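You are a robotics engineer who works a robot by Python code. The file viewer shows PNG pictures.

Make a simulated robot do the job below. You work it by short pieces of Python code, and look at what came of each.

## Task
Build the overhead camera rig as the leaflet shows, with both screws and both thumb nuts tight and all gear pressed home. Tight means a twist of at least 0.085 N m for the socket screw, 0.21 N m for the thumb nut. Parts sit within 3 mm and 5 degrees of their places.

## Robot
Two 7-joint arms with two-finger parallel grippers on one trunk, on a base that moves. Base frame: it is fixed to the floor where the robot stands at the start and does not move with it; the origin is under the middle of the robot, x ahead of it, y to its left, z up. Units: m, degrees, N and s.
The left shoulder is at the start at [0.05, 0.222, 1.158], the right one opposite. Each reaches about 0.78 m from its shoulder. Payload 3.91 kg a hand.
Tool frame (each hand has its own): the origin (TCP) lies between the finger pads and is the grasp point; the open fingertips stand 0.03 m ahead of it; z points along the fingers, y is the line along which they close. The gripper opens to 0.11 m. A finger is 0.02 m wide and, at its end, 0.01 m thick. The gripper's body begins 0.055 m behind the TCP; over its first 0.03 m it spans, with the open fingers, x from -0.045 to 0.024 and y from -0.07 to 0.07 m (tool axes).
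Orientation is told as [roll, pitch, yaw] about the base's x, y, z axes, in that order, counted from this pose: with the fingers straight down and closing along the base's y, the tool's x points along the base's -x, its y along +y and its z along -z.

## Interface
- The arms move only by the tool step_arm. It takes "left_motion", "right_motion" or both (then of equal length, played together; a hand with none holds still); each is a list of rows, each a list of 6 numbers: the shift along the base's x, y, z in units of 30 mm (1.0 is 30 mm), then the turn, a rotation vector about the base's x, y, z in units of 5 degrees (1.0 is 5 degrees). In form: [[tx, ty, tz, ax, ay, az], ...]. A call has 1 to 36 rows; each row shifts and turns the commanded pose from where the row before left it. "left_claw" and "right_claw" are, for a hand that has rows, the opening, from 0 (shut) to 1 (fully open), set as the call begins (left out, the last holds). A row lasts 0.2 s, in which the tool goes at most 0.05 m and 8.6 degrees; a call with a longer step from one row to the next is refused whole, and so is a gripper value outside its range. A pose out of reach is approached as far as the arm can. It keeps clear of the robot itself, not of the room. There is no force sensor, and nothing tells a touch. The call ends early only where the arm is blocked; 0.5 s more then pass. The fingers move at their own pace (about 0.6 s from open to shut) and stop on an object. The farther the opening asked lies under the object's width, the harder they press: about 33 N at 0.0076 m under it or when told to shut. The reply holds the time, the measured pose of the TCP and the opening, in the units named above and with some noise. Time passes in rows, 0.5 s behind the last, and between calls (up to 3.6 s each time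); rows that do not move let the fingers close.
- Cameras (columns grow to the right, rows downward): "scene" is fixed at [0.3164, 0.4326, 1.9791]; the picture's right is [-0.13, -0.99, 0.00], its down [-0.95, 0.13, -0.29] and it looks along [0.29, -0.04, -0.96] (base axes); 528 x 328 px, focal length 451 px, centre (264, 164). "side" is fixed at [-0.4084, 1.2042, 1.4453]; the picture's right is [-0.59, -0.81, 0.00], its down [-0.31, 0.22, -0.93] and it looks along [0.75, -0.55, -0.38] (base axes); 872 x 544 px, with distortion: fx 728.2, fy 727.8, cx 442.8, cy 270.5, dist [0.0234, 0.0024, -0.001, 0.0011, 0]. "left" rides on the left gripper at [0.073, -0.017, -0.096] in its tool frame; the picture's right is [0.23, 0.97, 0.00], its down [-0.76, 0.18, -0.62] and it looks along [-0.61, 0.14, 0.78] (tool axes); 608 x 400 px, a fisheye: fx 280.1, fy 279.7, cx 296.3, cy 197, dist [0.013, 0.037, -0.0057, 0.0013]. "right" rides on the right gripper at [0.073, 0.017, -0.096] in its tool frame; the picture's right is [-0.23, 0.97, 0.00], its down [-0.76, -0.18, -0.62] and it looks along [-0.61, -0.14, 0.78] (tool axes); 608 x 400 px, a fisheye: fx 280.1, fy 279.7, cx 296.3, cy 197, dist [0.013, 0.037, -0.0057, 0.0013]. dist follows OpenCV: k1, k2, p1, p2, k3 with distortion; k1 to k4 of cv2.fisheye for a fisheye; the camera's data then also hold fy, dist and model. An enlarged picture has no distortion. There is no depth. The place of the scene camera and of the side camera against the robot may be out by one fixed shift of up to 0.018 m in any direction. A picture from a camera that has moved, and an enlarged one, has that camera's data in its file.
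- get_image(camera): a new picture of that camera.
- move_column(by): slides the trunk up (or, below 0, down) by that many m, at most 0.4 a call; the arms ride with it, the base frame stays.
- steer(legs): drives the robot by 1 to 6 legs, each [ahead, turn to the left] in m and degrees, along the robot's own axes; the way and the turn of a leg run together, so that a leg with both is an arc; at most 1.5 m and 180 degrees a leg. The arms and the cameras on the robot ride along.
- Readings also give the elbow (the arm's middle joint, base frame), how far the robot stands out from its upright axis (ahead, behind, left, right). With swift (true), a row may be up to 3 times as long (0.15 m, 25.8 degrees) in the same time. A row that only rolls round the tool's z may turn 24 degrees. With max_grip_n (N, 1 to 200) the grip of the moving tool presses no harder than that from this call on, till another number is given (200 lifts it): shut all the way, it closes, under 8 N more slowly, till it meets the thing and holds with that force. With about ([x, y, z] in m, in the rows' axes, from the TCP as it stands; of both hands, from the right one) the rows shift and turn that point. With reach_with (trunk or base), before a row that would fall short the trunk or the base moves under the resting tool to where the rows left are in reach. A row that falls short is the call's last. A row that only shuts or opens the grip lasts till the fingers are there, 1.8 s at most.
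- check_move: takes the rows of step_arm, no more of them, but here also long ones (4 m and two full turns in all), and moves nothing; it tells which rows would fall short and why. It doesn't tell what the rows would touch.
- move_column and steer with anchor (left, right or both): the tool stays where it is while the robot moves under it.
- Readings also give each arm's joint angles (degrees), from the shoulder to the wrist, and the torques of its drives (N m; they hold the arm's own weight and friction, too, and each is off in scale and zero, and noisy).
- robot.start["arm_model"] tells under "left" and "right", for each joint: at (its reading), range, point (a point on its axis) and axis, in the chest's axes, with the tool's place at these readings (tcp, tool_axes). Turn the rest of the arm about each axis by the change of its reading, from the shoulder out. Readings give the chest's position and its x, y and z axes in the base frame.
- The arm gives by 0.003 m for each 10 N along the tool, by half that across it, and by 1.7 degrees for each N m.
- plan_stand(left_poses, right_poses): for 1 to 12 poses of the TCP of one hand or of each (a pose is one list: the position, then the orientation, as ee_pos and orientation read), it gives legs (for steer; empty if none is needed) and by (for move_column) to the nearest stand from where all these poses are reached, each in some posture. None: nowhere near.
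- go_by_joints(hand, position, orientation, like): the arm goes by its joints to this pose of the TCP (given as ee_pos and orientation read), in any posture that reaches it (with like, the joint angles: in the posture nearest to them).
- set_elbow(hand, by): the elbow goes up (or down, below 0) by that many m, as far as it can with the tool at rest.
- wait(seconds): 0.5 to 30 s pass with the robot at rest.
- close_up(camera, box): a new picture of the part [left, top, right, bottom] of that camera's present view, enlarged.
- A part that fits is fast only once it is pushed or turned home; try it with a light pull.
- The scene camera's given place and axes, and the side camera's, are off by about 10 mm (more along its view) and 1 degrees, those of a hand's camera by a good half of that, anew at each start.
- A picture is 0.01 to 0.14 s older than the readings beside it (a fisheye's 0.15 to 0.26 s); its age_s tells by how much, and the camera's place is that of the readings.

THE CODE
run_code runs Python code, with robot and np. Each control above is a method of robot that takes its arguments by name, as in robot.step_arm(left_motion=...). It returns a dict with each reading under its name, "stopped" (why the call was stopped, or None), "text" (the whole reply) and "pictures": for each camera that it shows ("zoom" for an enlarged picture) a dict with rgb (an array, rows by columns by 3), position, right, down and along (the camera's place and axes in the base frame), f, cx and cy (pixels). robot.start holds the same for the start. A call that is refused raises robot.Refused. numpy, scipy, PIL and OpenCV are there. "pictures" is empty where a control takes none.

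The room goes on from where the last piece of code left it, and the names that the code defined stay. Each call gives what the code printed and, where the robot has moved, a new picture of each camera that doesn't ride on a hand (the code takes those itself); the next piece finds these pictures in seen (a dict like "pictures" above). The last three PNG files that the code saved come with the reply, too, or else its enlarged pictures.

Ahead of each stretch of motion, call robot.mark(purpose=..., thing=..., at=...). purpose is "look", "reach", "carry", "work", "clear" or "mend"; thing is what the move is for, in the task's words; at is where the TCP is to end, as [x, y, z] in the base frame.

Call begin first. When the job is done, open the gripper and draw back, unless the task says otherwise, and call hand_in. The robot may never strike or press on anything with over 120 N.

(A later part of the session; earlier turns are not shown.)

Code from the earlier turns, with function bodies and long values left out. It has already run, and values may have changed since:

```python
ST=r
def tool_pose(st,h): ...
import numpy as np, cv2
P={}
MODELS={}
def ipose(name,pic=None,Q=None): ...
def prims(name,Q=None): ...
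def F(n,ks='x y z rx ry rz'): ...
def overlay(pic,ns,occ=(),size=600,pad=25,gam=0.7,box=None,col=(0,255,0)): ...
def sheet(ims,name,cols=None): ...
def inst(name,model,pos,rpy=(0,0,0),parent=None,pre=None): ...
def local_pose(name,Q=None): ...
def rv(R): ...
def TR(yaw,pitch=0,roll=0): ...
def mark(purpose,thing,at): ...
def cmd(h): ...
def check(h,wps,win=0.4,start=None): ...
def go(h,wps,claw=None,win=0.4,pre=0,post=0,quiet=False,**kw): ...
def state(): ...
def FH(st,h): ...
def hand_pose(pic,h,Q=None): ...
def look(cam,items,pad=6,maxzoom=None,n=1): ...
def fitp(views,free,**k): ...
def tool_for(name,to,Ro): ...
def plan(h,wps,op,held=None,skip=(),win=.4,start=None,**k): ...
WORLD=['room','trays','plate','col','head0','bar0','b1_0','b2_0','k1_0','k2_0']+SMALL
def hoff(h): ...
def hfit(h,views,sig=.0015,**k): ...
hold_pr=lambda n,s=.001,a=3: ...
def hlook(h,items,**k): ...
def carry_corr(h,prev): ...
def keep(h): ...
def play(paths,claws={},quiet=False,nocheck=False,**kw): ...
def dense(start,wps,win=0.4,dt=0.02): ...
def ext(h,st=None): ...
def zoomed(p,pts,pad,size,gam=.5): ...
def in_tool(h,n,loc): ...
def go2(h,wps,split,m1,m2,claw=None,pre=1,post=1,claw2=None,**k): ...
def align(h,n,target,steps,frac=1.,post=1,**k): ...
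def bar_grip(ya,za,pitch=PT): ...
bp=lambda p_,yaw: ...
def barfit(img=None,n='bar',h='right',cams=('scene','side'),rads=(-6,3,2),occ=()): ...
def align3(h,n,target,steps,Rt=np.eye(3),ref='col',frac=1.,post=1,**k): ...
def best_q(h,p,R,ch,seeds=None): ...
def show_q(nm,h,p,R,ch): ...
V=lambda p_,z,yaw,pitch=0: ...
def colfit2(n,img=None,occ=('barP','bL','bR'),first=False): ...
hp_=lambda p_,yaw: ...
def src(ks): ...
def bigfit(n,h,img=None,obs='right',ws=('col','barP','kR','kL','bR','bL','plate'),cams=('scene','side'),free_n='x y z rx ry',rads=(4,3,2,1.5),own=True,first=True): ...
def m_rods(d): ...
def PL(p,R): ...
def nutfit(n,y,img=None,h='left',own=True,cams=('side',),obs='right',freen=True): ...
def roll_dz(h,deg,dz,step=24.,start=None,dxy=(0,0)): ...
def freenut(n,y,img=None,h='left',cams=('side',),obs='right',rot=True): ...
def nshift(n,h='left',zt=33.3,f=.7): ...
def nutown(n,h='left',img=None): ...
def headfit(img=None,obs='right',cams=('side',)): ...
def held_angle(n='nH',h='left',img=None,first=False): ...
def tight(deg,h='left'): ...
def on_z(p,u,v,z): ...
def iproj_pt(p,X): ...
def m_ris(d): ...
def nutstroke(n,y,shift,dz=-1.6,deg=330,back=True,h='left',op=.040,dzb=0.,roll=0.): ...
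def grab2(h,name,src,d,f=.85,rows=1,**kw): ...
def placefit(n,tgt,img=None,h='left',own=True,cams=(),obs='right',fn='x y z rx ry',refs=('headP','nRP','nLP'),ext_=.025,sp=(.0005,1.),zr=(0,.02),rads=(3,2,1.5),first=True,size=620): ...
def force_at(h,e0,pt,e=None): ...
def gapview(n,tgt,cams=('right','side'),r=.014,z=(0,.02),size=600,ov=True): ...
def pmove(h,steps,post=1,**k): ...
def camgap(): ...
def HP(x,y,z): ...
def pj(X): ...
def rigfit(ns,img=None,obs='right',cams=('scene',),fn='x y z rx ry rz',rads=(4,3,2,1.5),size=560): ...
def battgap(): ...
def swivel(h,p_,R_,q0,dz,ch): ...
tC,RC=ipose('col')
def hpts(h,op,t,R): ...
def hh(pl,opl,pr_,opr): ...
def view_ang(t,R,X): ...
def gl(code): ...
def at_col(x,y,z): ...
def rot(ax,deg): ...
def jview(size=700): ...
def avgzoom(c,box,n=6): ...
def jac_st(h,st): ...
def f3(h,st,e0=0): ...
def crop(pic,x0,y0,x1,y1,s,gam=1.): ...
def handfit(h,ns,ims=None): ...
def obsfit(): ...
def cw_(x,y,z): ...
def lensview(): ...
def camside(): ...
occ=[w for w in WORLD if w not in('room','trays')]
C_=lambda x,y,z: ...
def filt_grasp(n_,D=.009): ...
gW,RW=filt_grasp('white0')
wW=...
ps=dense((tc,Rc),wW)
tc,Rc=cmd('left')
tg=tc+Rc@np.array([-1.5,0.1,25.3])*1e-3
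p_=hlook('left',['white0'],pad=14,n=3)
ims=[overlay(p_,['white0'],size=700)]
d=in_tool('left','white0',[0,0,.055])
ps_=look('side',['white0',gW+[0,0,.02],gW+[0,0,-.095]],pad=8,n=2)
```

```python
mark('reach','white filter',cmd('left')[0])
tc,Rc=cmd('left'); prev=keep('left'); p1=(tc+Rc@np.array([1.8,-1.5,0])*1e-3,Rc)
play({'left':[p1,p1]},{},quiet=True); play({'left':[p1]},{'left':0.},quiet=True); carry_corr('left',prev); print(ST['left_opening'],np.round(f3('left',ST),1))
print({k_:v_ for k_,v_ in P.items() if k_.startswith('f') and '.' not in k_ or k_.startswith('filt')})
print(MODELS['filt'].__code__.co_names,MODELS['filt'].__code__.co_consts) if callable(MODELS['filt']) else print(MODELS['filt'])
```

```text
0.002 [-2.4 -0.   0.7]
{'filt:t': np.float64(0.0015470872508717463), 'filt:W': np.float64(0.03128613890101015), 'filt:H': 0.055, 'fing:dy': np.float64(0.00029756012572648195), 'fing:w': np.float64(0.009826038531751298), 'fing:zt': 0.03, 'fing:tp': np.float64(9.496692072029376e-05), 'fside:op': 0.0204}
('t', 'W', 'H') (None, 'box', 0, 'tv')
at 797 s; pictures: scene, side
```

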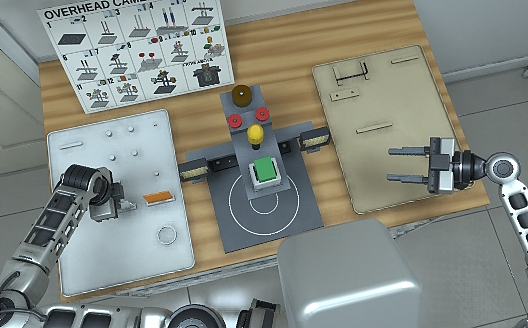

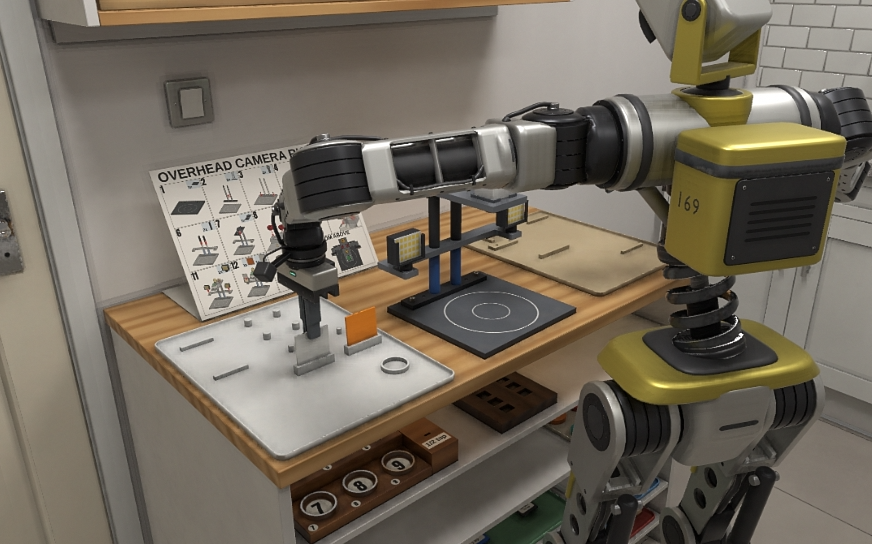

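```python
MODELS['filt']=lambda m:[('box',-m.t,m.t,-m.W,m.W,0,m.H,'tbv')]
P['filt:H']=.069
for n_ in('white0','orange0'):
    t_,R_=ipose(n_); t_=t_-R_[:,2]*.014
    for k_,v_ in zip('xyz',t_): P[n_+'.'+k_]=float(v_)
print(prims('white0'),ipose('white0')[0],ipose('orange0')[0])
th,Rh=hand_pose(None,'left')
# in the hand: upright between the pads
inst('white','filt',(.001,0,.020+.069),(0,0,0),parent='left',pre=TR(-90,0).T)
WORLD.remove('white0')
p_=hlook('left',['white'],pad=14,n=3)
fitp([(p_,['white'])],F('white'),rads=(-9,5,3,2,1.5),occ=['white'],prior=hold_pr('white',.0015,1.5),verbose=False)
print(np.round(local_pose('white')[0]*1000,2),np.round(np.degrees(rv(local_pose('white')[1]@TR(-90,0))),2))
sheet([overlay(p_,['white'],size=700,box=(0,0,608,608))],'a.png',1)
def slot(n_,z): t_,R_=ipose(n_); return t_+R_@[-.00907,0,z],R_
tc,Rc=cmd('left'); tt,Rt=tool_for('white',*slot('lLP',.0619+.011)); Rtc=Rt@Rh.T@Rc; ttc=tt-np.array([-.0005,0,-.002])
wF=[(tc+[0,0,.028],Rc,.07),(tc+[.004,-.025,.13],Rtc,.22),(ttc+[-.004,.085,.025],Rtc,.22),(ttc+[0,.01,.018],Rtc,.16),(ttc,Rtc,.07)]
plan('left',wF,.003,held='white',lim=.04); check('left',wF); print([np.round(t,3).tolist() for t,_ in dense((tc,Rc),wF)])
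```

```text
[('box', np.float64(-0.0015470872508717463), np.float64(0.0015470872508717463), np.float64(-0.03128613890101015), np.float64(0.03128613890101015), 0, 0.069, 'tbv')] [0.5808 0.7475 0.8225] [0.5909 0.6478 0.8225]
[ 1.43 -0.12 89.23] [ 0.41  0.99 -0.86]
14 rows; ik err 0.0000; q min [  88.   79. -111.  103.   85. -105.  -64.] max [101. 107. -83. 117.  98. -68. -23.] end [  98.   79.  -85.  117.   97. -100.  -23.] elbow [0.442 0.771 1.235]
   near: held-trays -7.3@0, held-lLP 7.3@13, held-room 12.2@0, held-orange0 31.0@3
14 rows; every row is in reach
    0 [  88.  104. -111.  103.   85.  -68.  -64.] err 0.0000 elbow [0.323 0.821 1.217]
    2 [  90.  105. -106.  105.   86.  -74.  -64.] err 0.0000 elbow [0.315 0.822 1.217]
    4 [ 94. 107. -96. 109.  88. -87. -61.] err 0.0000 elbow [0.308 0.823 1.215]
    6 [ 98. 101. -88. 113.  93. -99. -51.] err 0.0000 elbow [0.338 0.818 1.218]
    8 [ 101.   91.  -83.  114.   97. -105.  -38.] err 0.0000 elbow [0.389 0.801 1.228]
    10 [ 100.   82.  -84.  116.   98. -103.  -27.] err 0.0000 elbow [0.428 0.781 1.235]
    12 [  99.   79.  -85.  117.   97. -100.  -24.] err 0.0000 elbow [0.442 0.772 1.235]
    13 [  98.   79.  -85.  117.   97. -100.  -23.] err 0.0000 elbow [0.442 0.771 1.235]
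[[0.581, 0.748, 0.919], [0.581, 0.748, 0.928], [0.581, 0.746, 0.945], [0.582, 0.74, 0.976], [0.584, 0.73, 1.015], [0.587, 0.711, 1.05], [0.592, 0.682, 1.078], [0.598, 0.65, 1.103], [0.602, 0.619, 1.12], [0.605, 0.589, 1.123], [0.606, 0.561, 1.12], [0.607, 0.544, 1.112], [0.607, 0.538, 1.104], [0.607, 0.536, 1.101]]
at 797 s; pictures: scene, side, a.png
```

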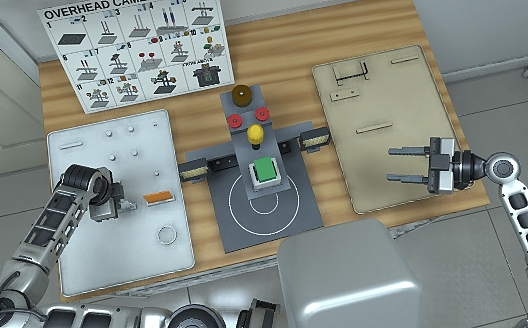

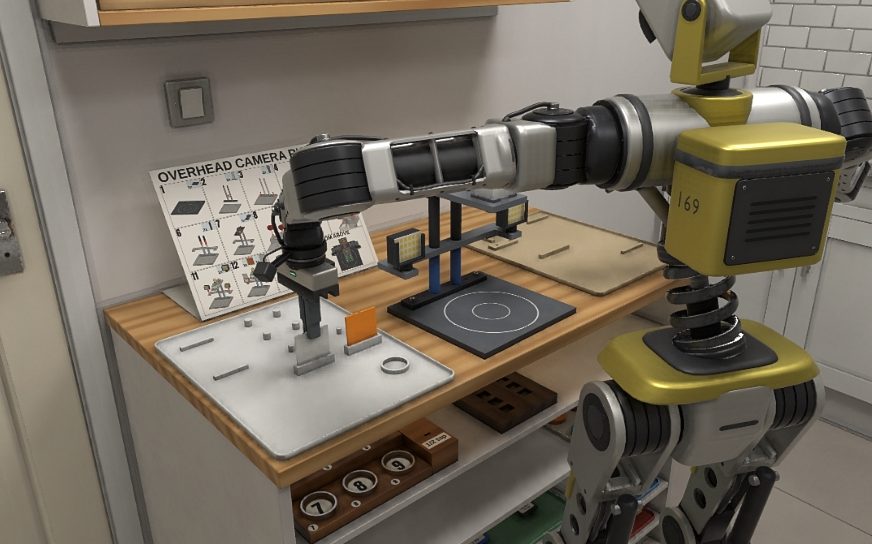

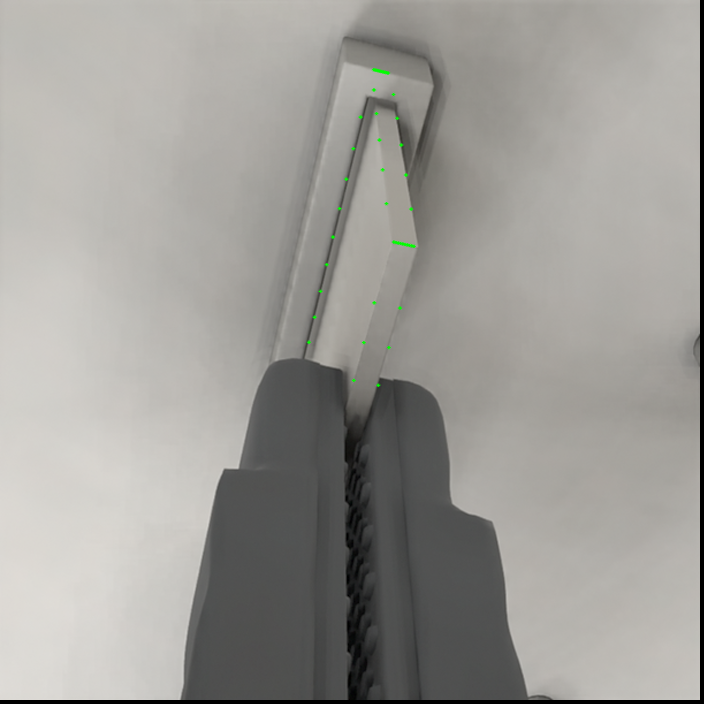

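```python
inst('white','filt',(.0012,0,.0892),(0,0,0),parent='left',pre=TR(-90,0).T)
tt,Rt=tool_for('white',*slot('lLP',.0619+.011)); Rtc=Rt@Rh.T@Rc; ttc=tt-np.array([-.0005,0,-.002])
wF=[(tc+[0,0,.032],Rc,.07),(tc+[.004,-.025,.13],Rtc,.22),(ttc+[-.004,.085,.025],Rtc,.22),(ttc+[0,.01,.018],Rtc,.16),(ttc,Rtc,.07)]
mark('carry','white filter',ttc); go('left',wF,post=2)
e_free=ext('left')
obsfit()
pts=['white',slot('lLP',.045)[0]+[0,.04,0],slot('lLP',.045)[0]-[0,.04,0]]
V=[look(c,pts,pad=8,n=3) for c in('side','right','left')]
occ=[x for x in WORLD if x not in('room','trays')]+['white']
sheet([overlay(p_,['white','lLP'],size=640,occ=occ,box=(0,0,p_['rgb'].shape[1],p_['rgb'].shape[0])) for p_ in V],'a.png',3)
```

```text
t=799.9 left [0.6063, 0.5338, 1.0983] [0.5, 0.1, -81.9] op=0.0020 q=[94.5, 77.6, -82.0, 117.4, 96.0, -100.4, -21.5] tq=[7.91, -0.67, 5.16, -0.74, 0.1, -0.03, -0.1] chest=[0.1488, 0.3347, 1.2256]
   meas-cmd mm [-1.19 -1.42 -2.88] deg [-0.08 -0.07 -0.1 ]
at 800 s; pictures: scene, side, a.png
```

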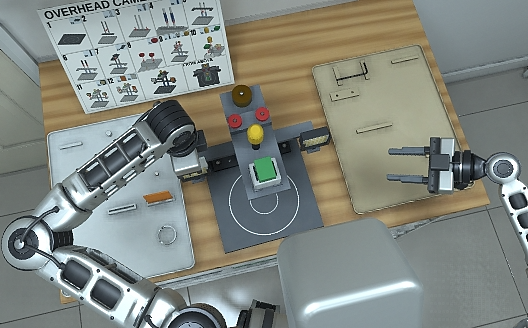

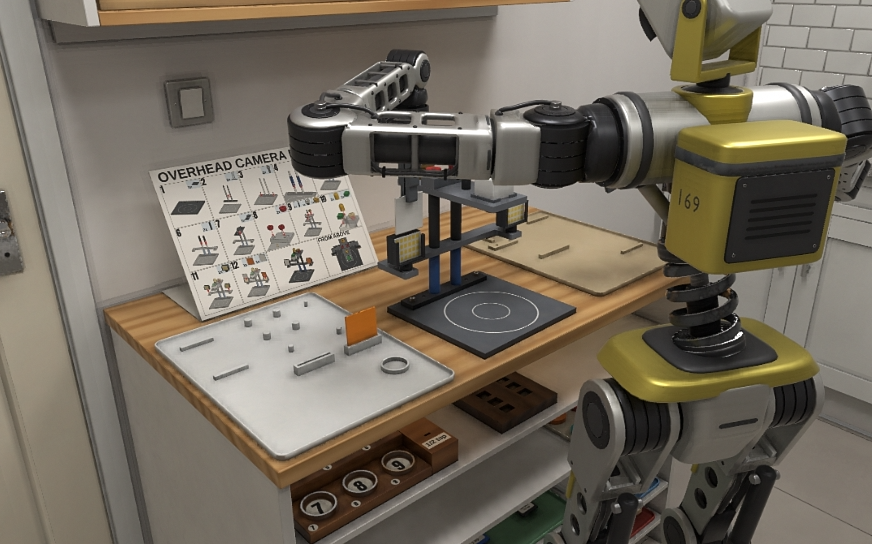

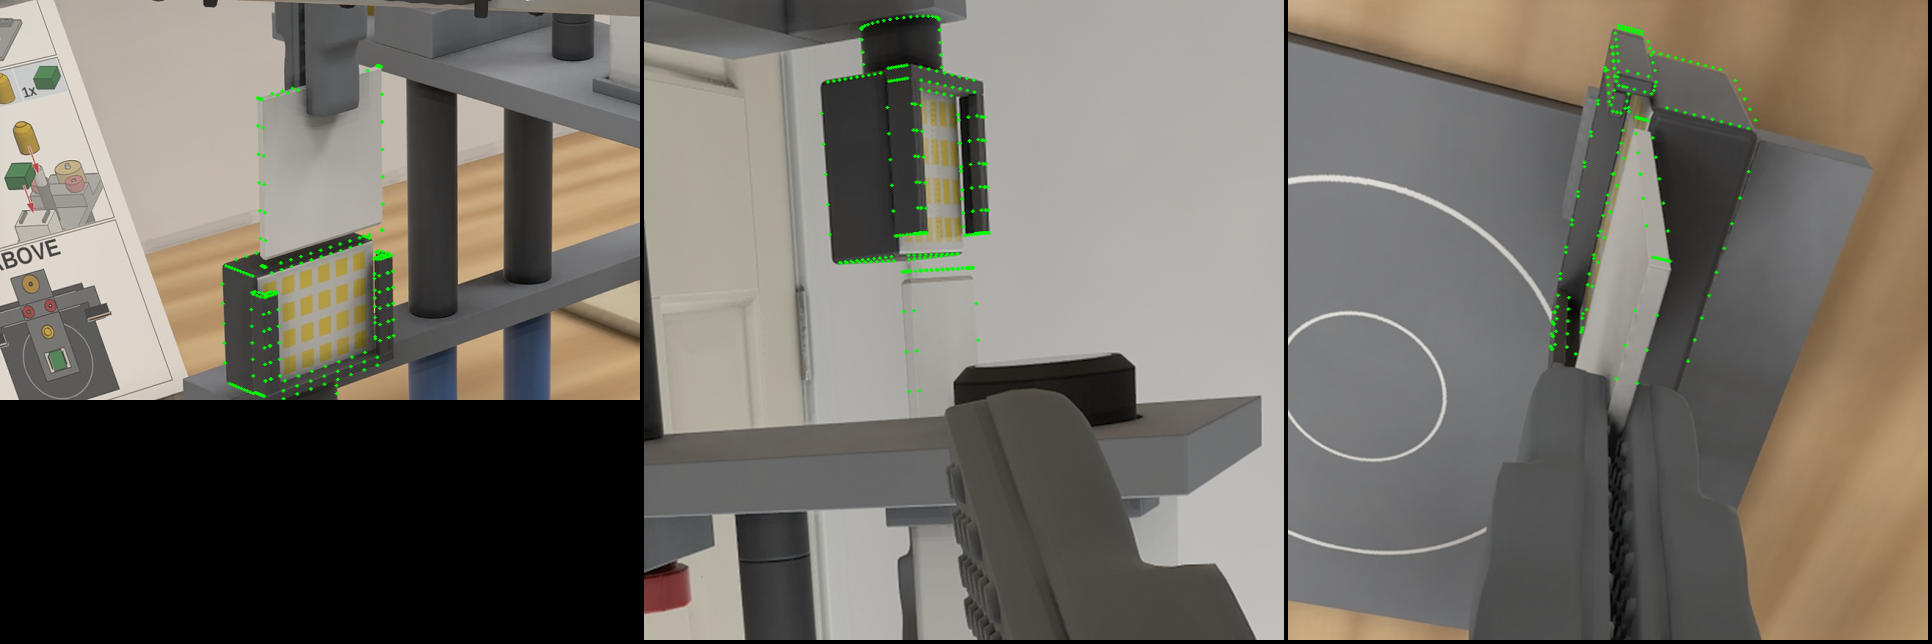

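```python
P['filt:H']=.0655; P['white.z']-=.0035
def filtfit(n,ln,ims=None,extra=(),cams=('side','right','left'),first=(-8,4,3),sp=(.0006,.8)):
    S=state(); obsfit(); occ=[x for x in WORLD if x not in('room','trays')]+[n]
    pts=[n,slot(ln,.045)[0]+[0,.04,0],slot(ln,.045)[0]-[0,.04,0]]
    V=[look(c,pts,pad=8,n=3) for c in cams]; views=[(p_,[n,ln]) for p_ in V]
    pr={k:(P[k],.002) for k in FH(S,'left')[:3]}
    fitp(views,FH(S,'left')[:3],rads=first,occ=occ,prior=pr,verbose=False)
    pr.update(hold_pr(n,*sp))
    fitp(views,FH(S,'left')+F(n)+list(extra),rads=(4,3,2,1.5),occ=occ,prior=pr,verbose=False)
    t_,R_=ipose(n); s_,Rs=slot(ln,.01972); r=(t_-s_)@Rs*1000; a=np.degrees(rv(Rs.T@R_))
    print(n,'bottom rel seat',np.round(r,2),'rot',np.round(a,2),'hand-cmd',np.round(hoff('left')*1000,2),'in tool',np.round(local_pose(n)[0]*1000,2),np.round(np.degrees(rv(local_pose(n)[1]@TR(-90,0))),2))
    if ims is not None: ims+=[overlay(p_,[n,ln],size=640,occ=occ,box=(0,0,p_['rgb'].shape[1],p_['rgb'].shape[0])) for p_ in V]
    return r,a,V
ims=[]; r,a,V=filtfit('white','lLP',ims,extra=['filt:H','filt:W'],sp=(.0012,1.)); print(P['filt:H'],P['filt:W']); sheet(ims,'a.png',3)
pts=[slot('lLP',z)[0]+RC@[0,y,0] for z in(.055,.085) for y in(-.038,.038)]
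pts2=[slot('lLP',z)[0]+RC@[x,.031,0] for z in(.058,.08) for x in(-.008,.008)]
sheet([zoomed(V[0],pts,10,700,gam=.7),zoomed(V[1],pts,10,600,gam=.7),zoomed(V[2],pts2,30,600,gam=.6)],'b.png',3)
```

```text
white bottom rel seat [ 0.62 -1.86 56.11] rot [ 0.13 -0.33 -0.27] hand-cmd [-0.34 -1.02 -2.48] in tool [ 0.23  0.24 85.79] [-0.08  0.04 -0.04]
0.06492495388489743 0.031213579953604652
at 800 s; pictures: a.png, b.png
```

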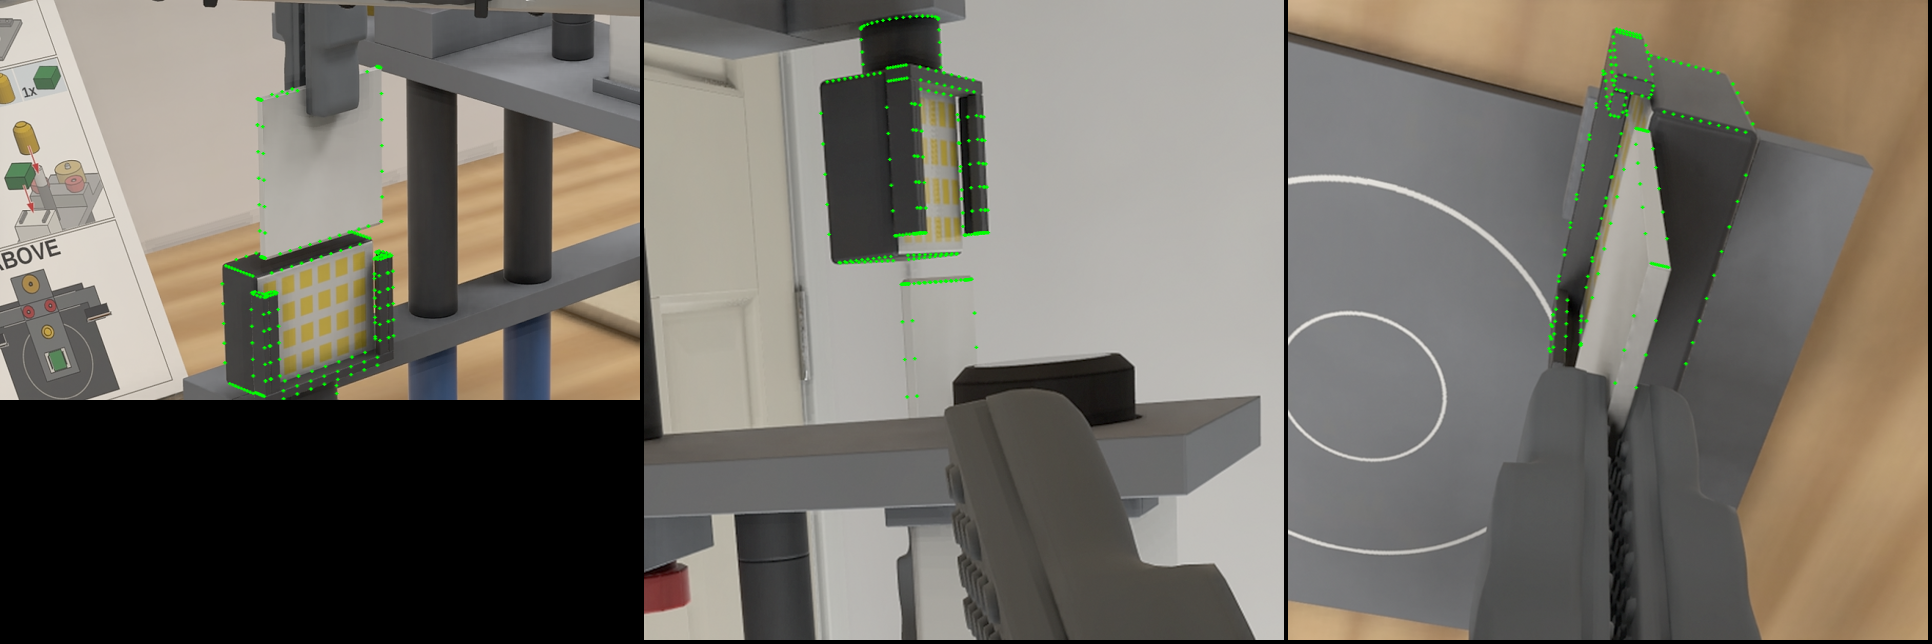

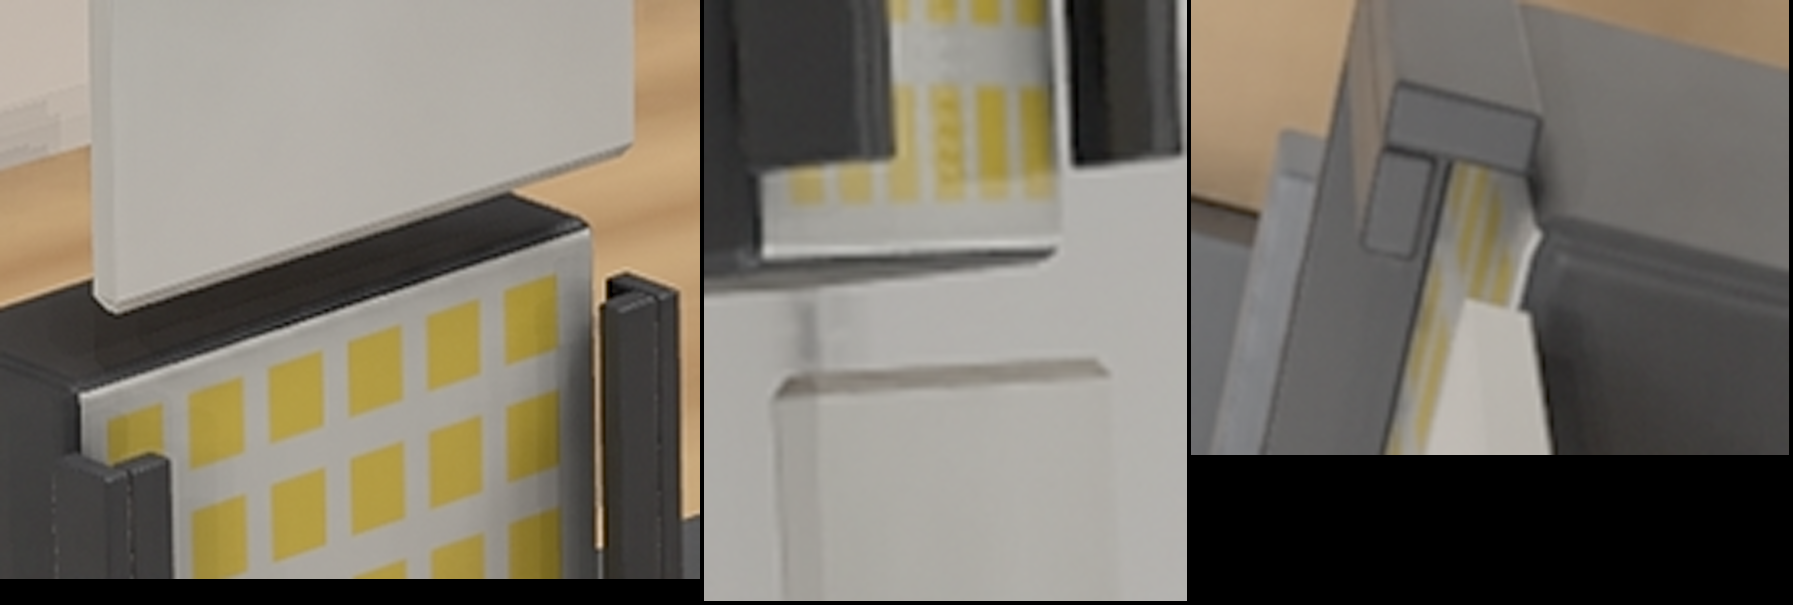

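```python
def filt_to(n,ln,x,y,z,v=.03,via=None,rotate=True,post=1):
    tc,Rc=cmd('left'); th,Rh=hand_pose(None,'left'); s_,Rs=slot(ln,.01972); tf_,Rf_=ipose(n); w=[]
    for zz in ([via] if via is not None else [])+[z]:
        tt,Rt=tool_for(n,s_+Rs@np.array([x,y,zz])*1e-3,Rs if rotate else Rf_); w.append((tc+tt-th,Rt@Rh.T@Rc,v))
    t0=th; m0=tool_pose(ST,'left')[0]; prev=keep('left'); go('left',w,post=post); carry_corr('left',prev); S=state()
    P[FH(S,'left')[2]]+=t0[2]+(tool_pose(ST,'left')[0]-m0)[2]-hand_pose(None,'left')[0][2]
mark('carry','white filter',cmd('left')[0]+[0,0,-.052])
filt_to('white','lLP',-.4,0,45.7,via=53)
ims=[]; r,a,V=filtfit('white','lLP',ims,sp=(.0004,.4)); sheet(ims,'a.png',3); print(force_at('left',e_free,ipose('white')[0]))
def slotviews(V,ln,z=(.052,.075)):
    pts=[slot(ln,z_)[0]+RC@[0,y,0] for z_ in z for y in(-.038,.038)]; pts2=[slot(ln,z_)[0]+RC@[x,.031,0] for z_ in z for x in(-.008,.008)]
    sheet([zoomed(V[0],pts,10,700,gam=.7),zoomed(V[1],pts,10,600,gam=.7),zoomed(V[2],pts2,30,600,gam=.6)],'b.png',3)
slotviews(V,'lLP')
```

```text
t=801.2 left [0.6062, 0.5347, 1.0888] [0.2, 0.3, -81.4] op=0.0020 q=[93.2, 78.3, -82.6, 117.4, 95.2, -99.1, -21.8] tq=[7.32, -0.48, 4.92, -0.41, 0.04, 0.07, -0.04] chest=[0.1488, 0.3347, 1.2256]
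   meas-cmd mm [-0.52 -2.49 -1.97] deg [ 0.25 -0.05  0.13]
white bottom rel seat [ 0.28  1.45 45.86] rot [0.17 0.04 0.22] hand-cmd [ 0.28  0.02 -2.11] in tool [ 0.26  0.27 86.  ] [-0.11 -0.11 -0.1 ]
[ 0.3 -0.3 -1.5]
at 801 s; pictures: scene, side, a.png, b.png
```

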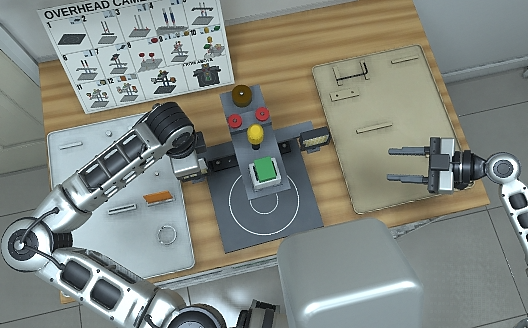

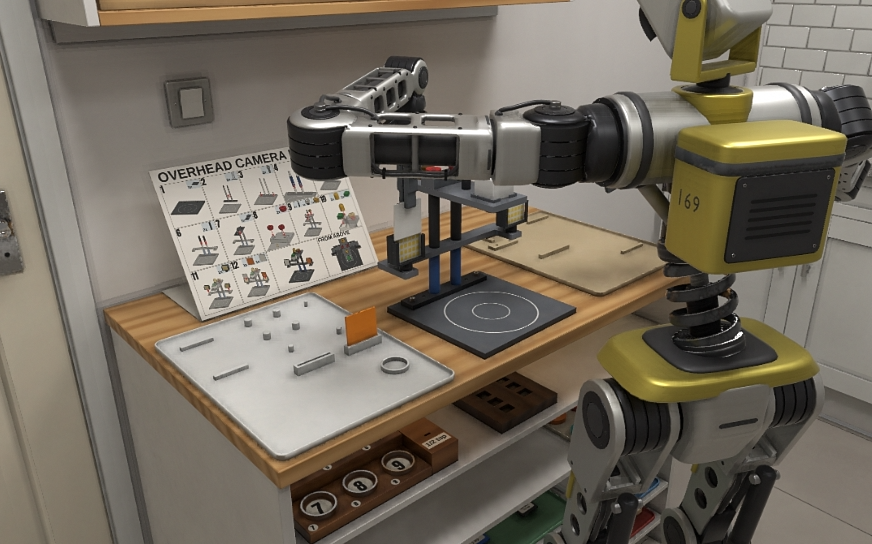

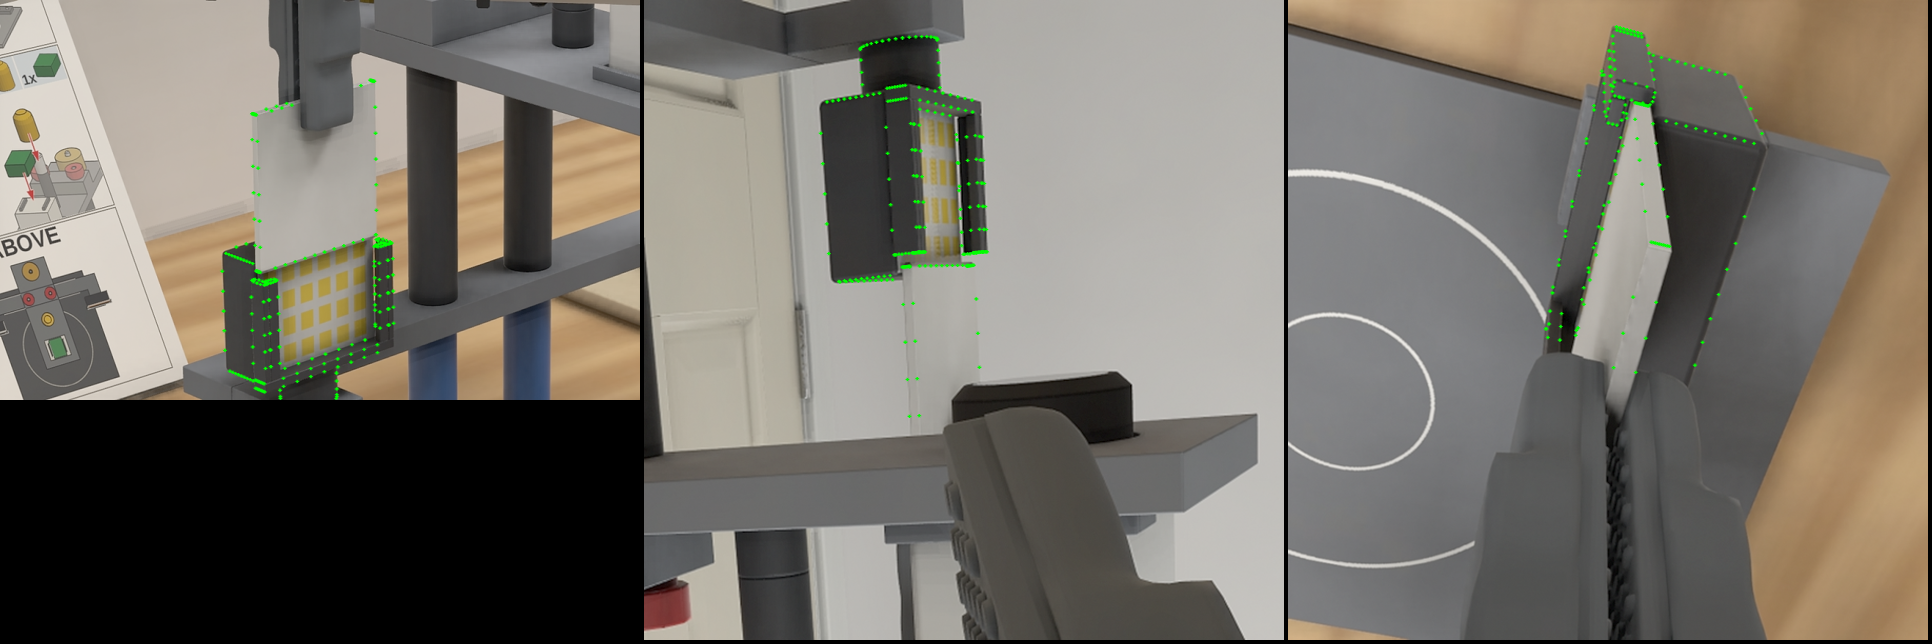

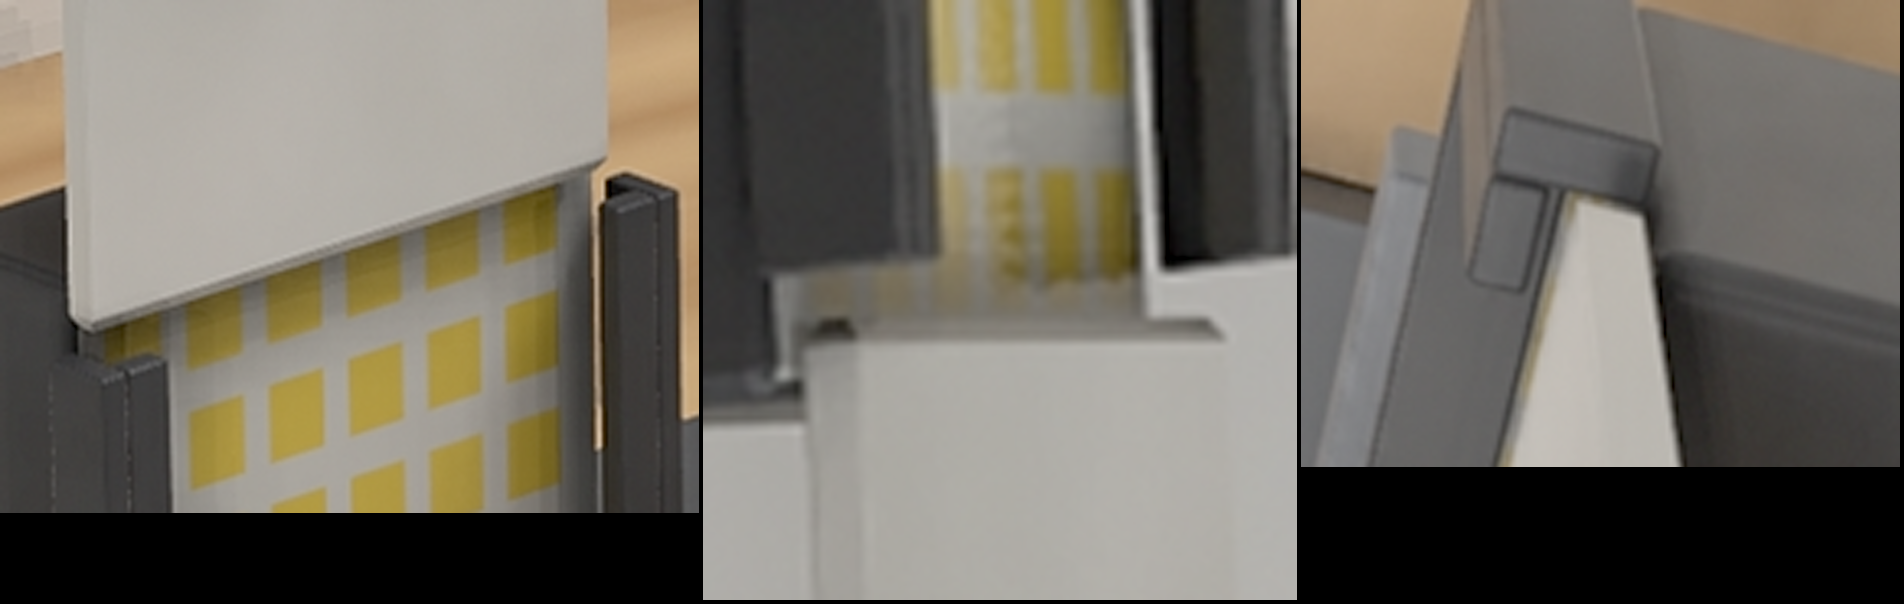

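```python
mark('carry','white filter',cmd('left')[0]+[0,0,-.042])
pmove('left',[((-.3,-1.0,-1),.012),((-.3,-1.0,-13.5),.025)],max_grip_n=6,claw=0.)
print(force_at('left',e_free,ipose('white')[0]))
ims=[]; r,a,V=filtfit('white','lLP',ims,sp=(.0006,1.)); sheet(ims,'a.png',3); slotviews(V,'lLP',(.045,.07))
```

```text
t=802.7 left [0.6052, 0.5345, 1.0756] [0.2, 0.3, -81.4] op=0.0026 q=[91.4, 78.5, -83.5, 117.8, 93.7, -97.0, -21.7] tq=[7.33, -0.22, 4.99, -0.2, 0.03, 0.07, -0.07] chest=[0.1488, 0.3347, 1.2256]
   meas-cmd mm [-1.37 -1.65 -1.67] deg [ 0.25 -0.05  0.13]
[ 0.3 -0.3 -1.3]
white bottom rel seat [ 0.31  0.36 32.22] rot [0.33 0.11 0.16] hand-cmd [ 0.63  0.06 -1.44] in tool [ 0.2   0.32 86.81] [-0.06  0.06 -0.03]
at 803 s; pictures: scene, side, a.png, b.png
```

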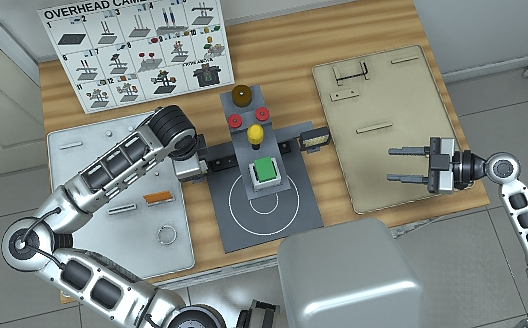

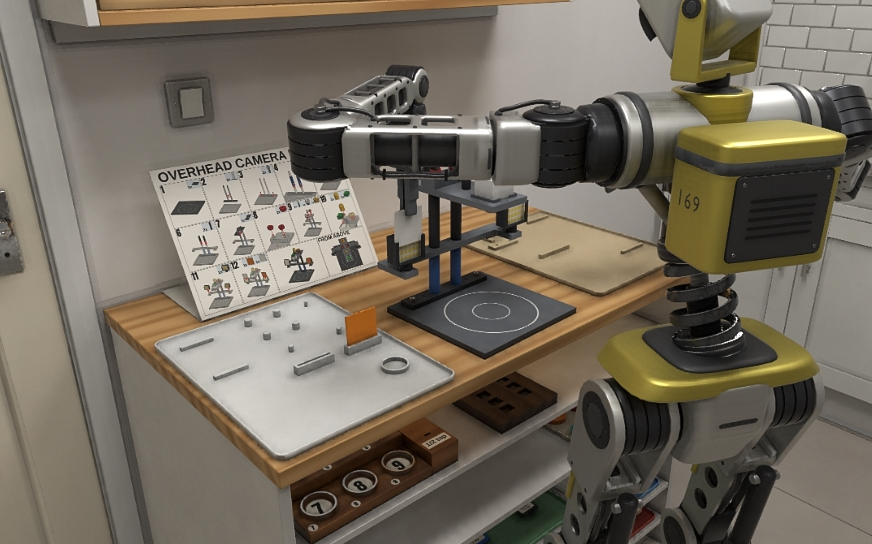

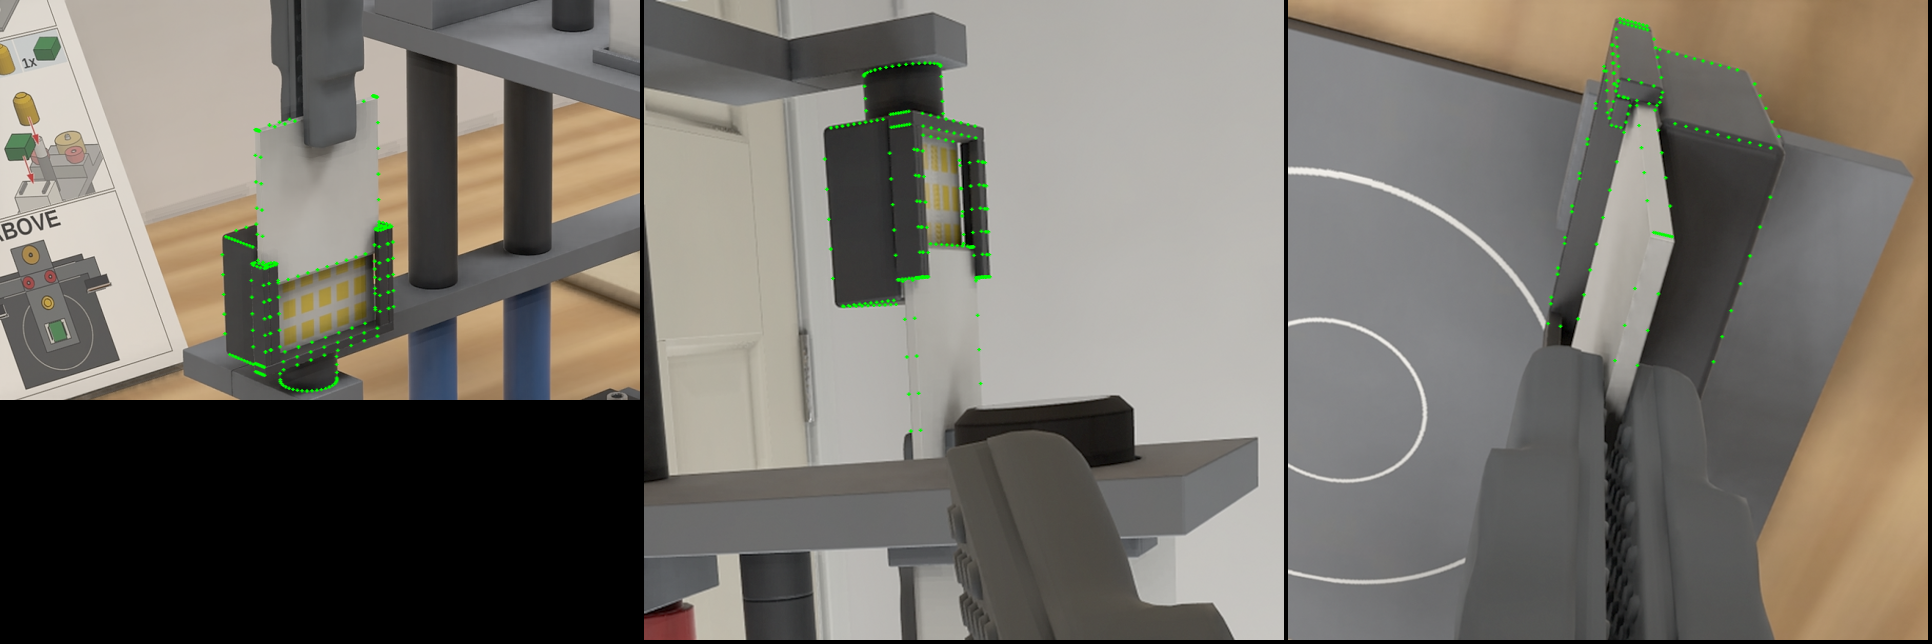

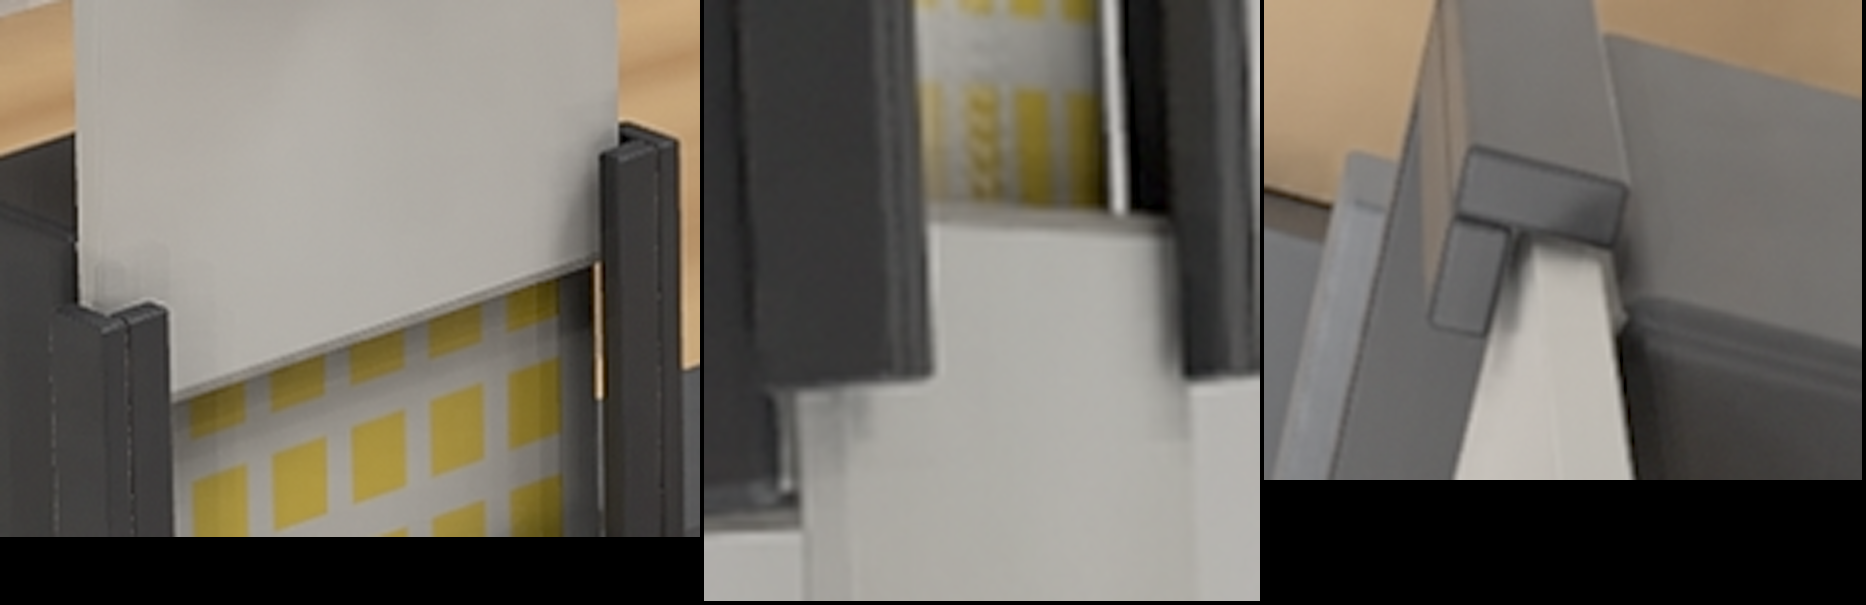

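```python
pmove('left',[((-.3,-.2,-28),.05),((-.3,-.2,-33),.02)])
print(force_at('left',e_free,ipose('white')[0]))
ims=[]; r,a,V=filtfit('white','lLP',ims,sp=(.0008,1.)); sheet(ims,'a.png',3); slotviews(V,'lLP',(.012,.04))
```

```text
t=804.6 left [0.6054, 0.5356, 1.0439] [0.3, 0.1, -81.4] op=0.0024 q=[87.4, 79.1, -85.3, 118.7, 90.2, -92.1, -21.8] tq=[5.62, -0.38, 3.82, -0.13, 0.08, 0.09, -0.01] chest=[0.1484, 0.3346, 1.2257]
   meas-cmd mm [-0.9  -0.3  -0.37] deg [ 0.07 -0.18  0.13]
[ 0.3 -0.4 -5.8]
white bottom rel seat [-0.34  0.14  1.34] rot [ 0.04 -0.11  0.05] hand-cmd [0.04 0.78 0.13] in tool [-0.23  0.24 86.26] [-0.03  0.02  0.05]
at 805 s; pictures: scene, side, a.png, b.png
```

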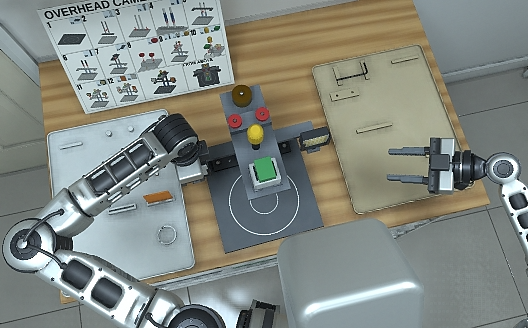

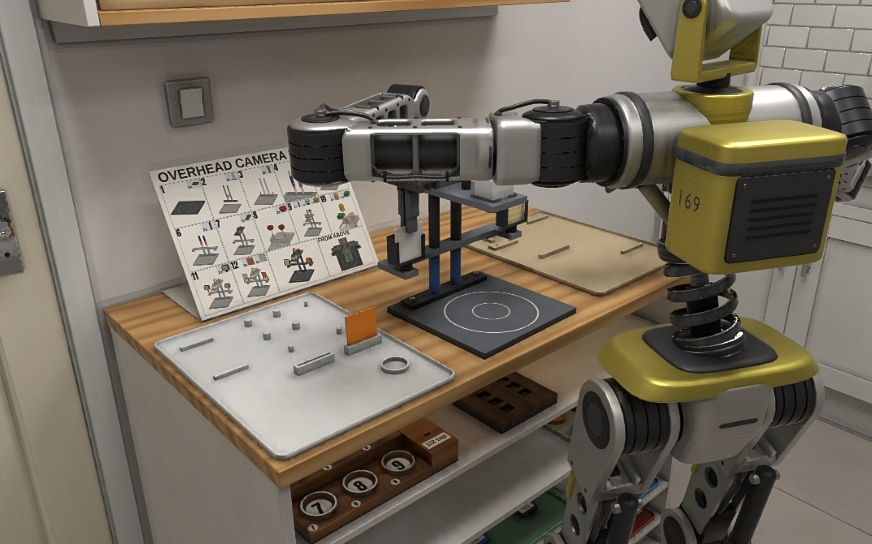

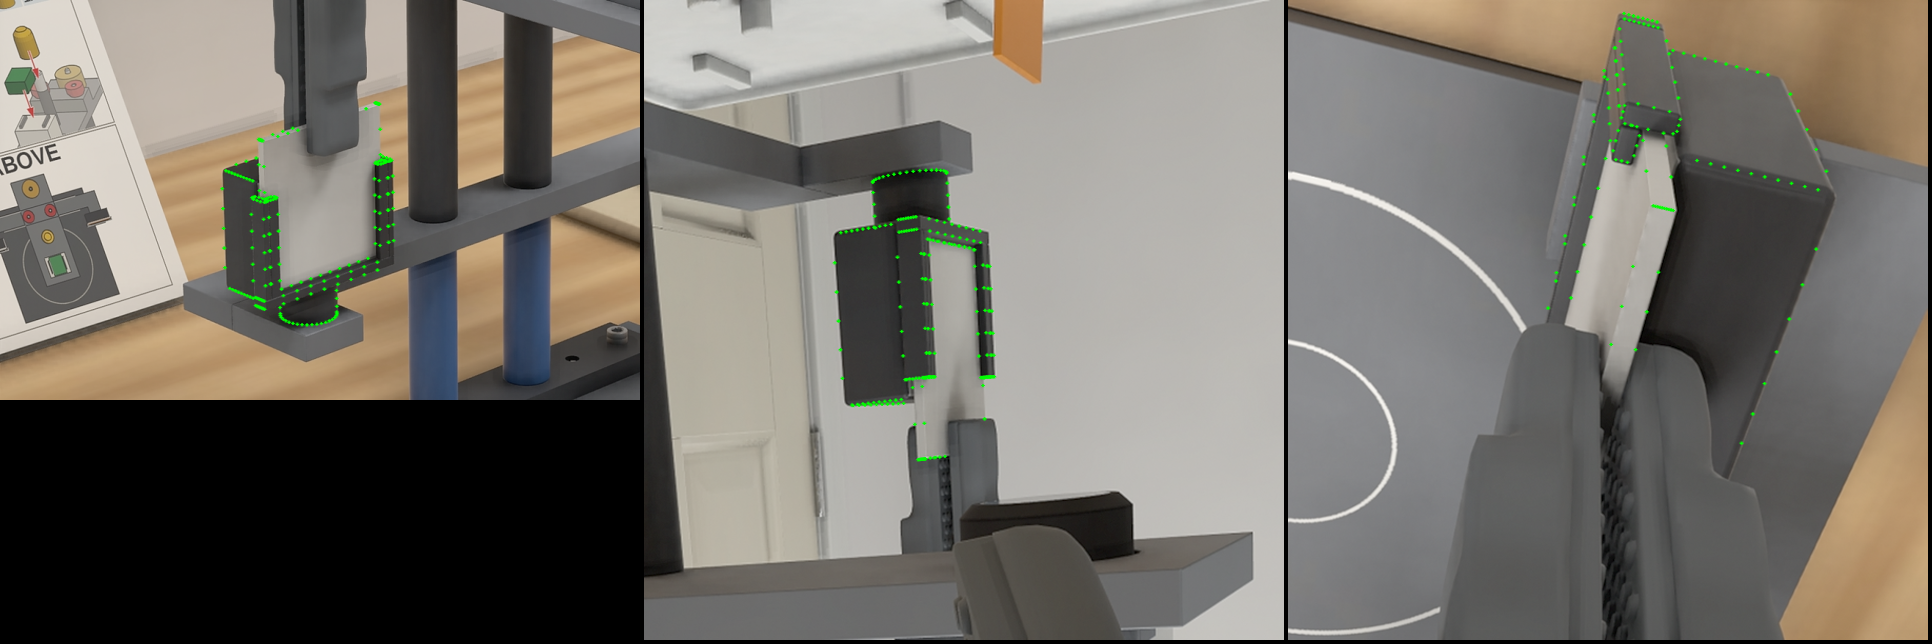

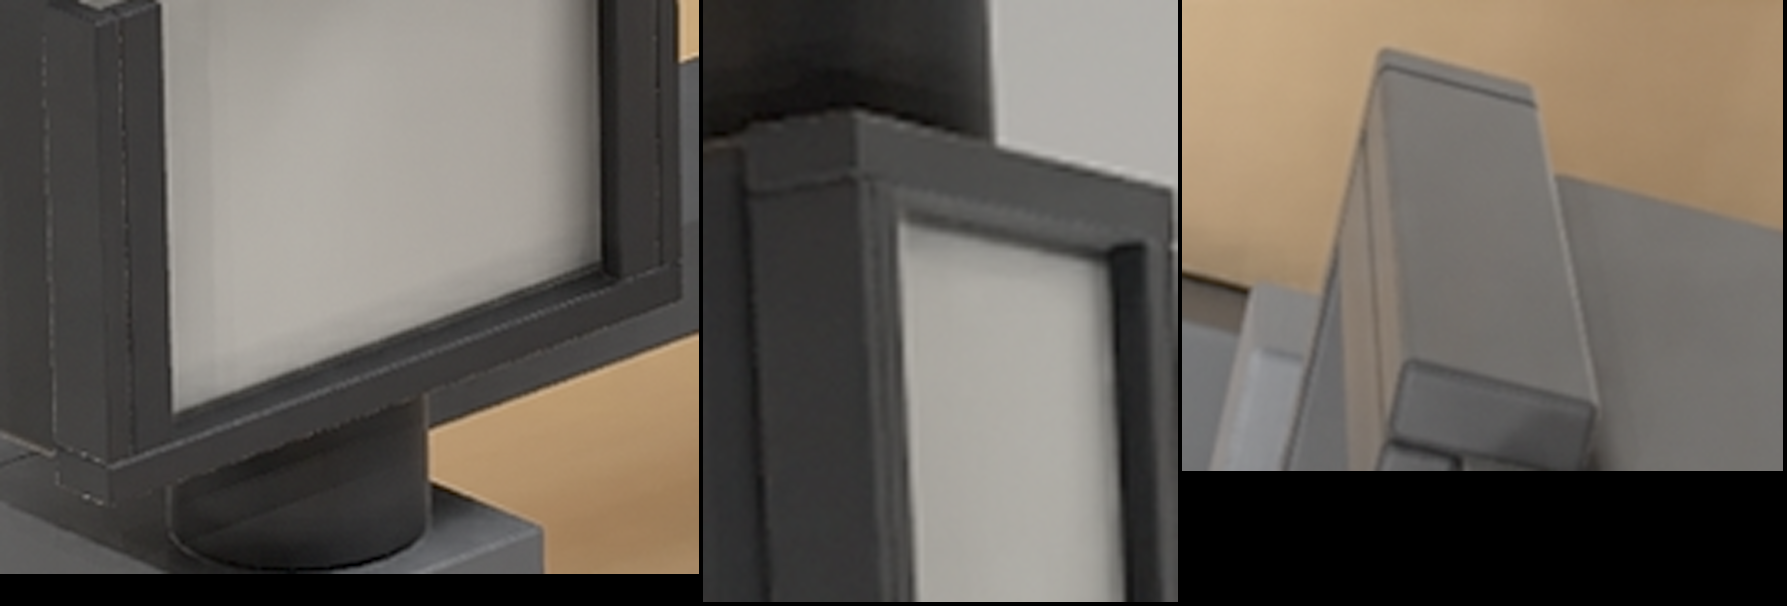

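```python
def topview(ln): return look('side',[slot(ln,z)[0]+RC@[0,y,0] for z in(-.005,.092) for y in(-.04,.04)],pad=4,n=4)
T0=topview('lLP')
mark('work','white filter',cmd('left')[0]+[0,0,-.001])
prev=keep('left'); play({'left':[cmd('left')]},{'left':0.},max_grip_n=200,quiet=True); carry_corr('left',prev)
pmove('left',[((0,.4,-5),.015)],post=1)
print(force_at('left',e_free,ipose('white')[0]))
r,a,V=filtfit('white','lLP',None,sp=(.0008,1.)); T1=topview('lLP')
def tcrop(T,b=(280,40,600,520),s=1.9): return crop(T,*b,s,.7)['rgb']
sheet([tcrop(T0),tcrop(T1)],'a.png',2)
```

```text
t=806.2 left [0.6058, 0.5357, 1.0437] [0.4, 0.1, -81.4] op=0.0018 q=[87.3, 79.1, -85.3, 118.5, 90.1, -91.9, -21.9] tq=[3.53, -0.75, 1.81, -0.45, -0.16, 0.39, -0.03] chest=[0.1473, 0.336, 1.2243]
   meas-cmd mm [-0.44 -0.6   4.43] deg [ 0.08 -0.28  0.13]
[  1.6  -1.1 -14.1]
white bottom rel seat [-0.23  0.21  1.19] rot [0.13 0.18 0.1 ] hand-cmd [0.54 0.32 4.77] in tool [-0.04 -0.18 86.06] [0.34 0.09 0.01]
at 806 s; pictures: scene, side, a.png
```

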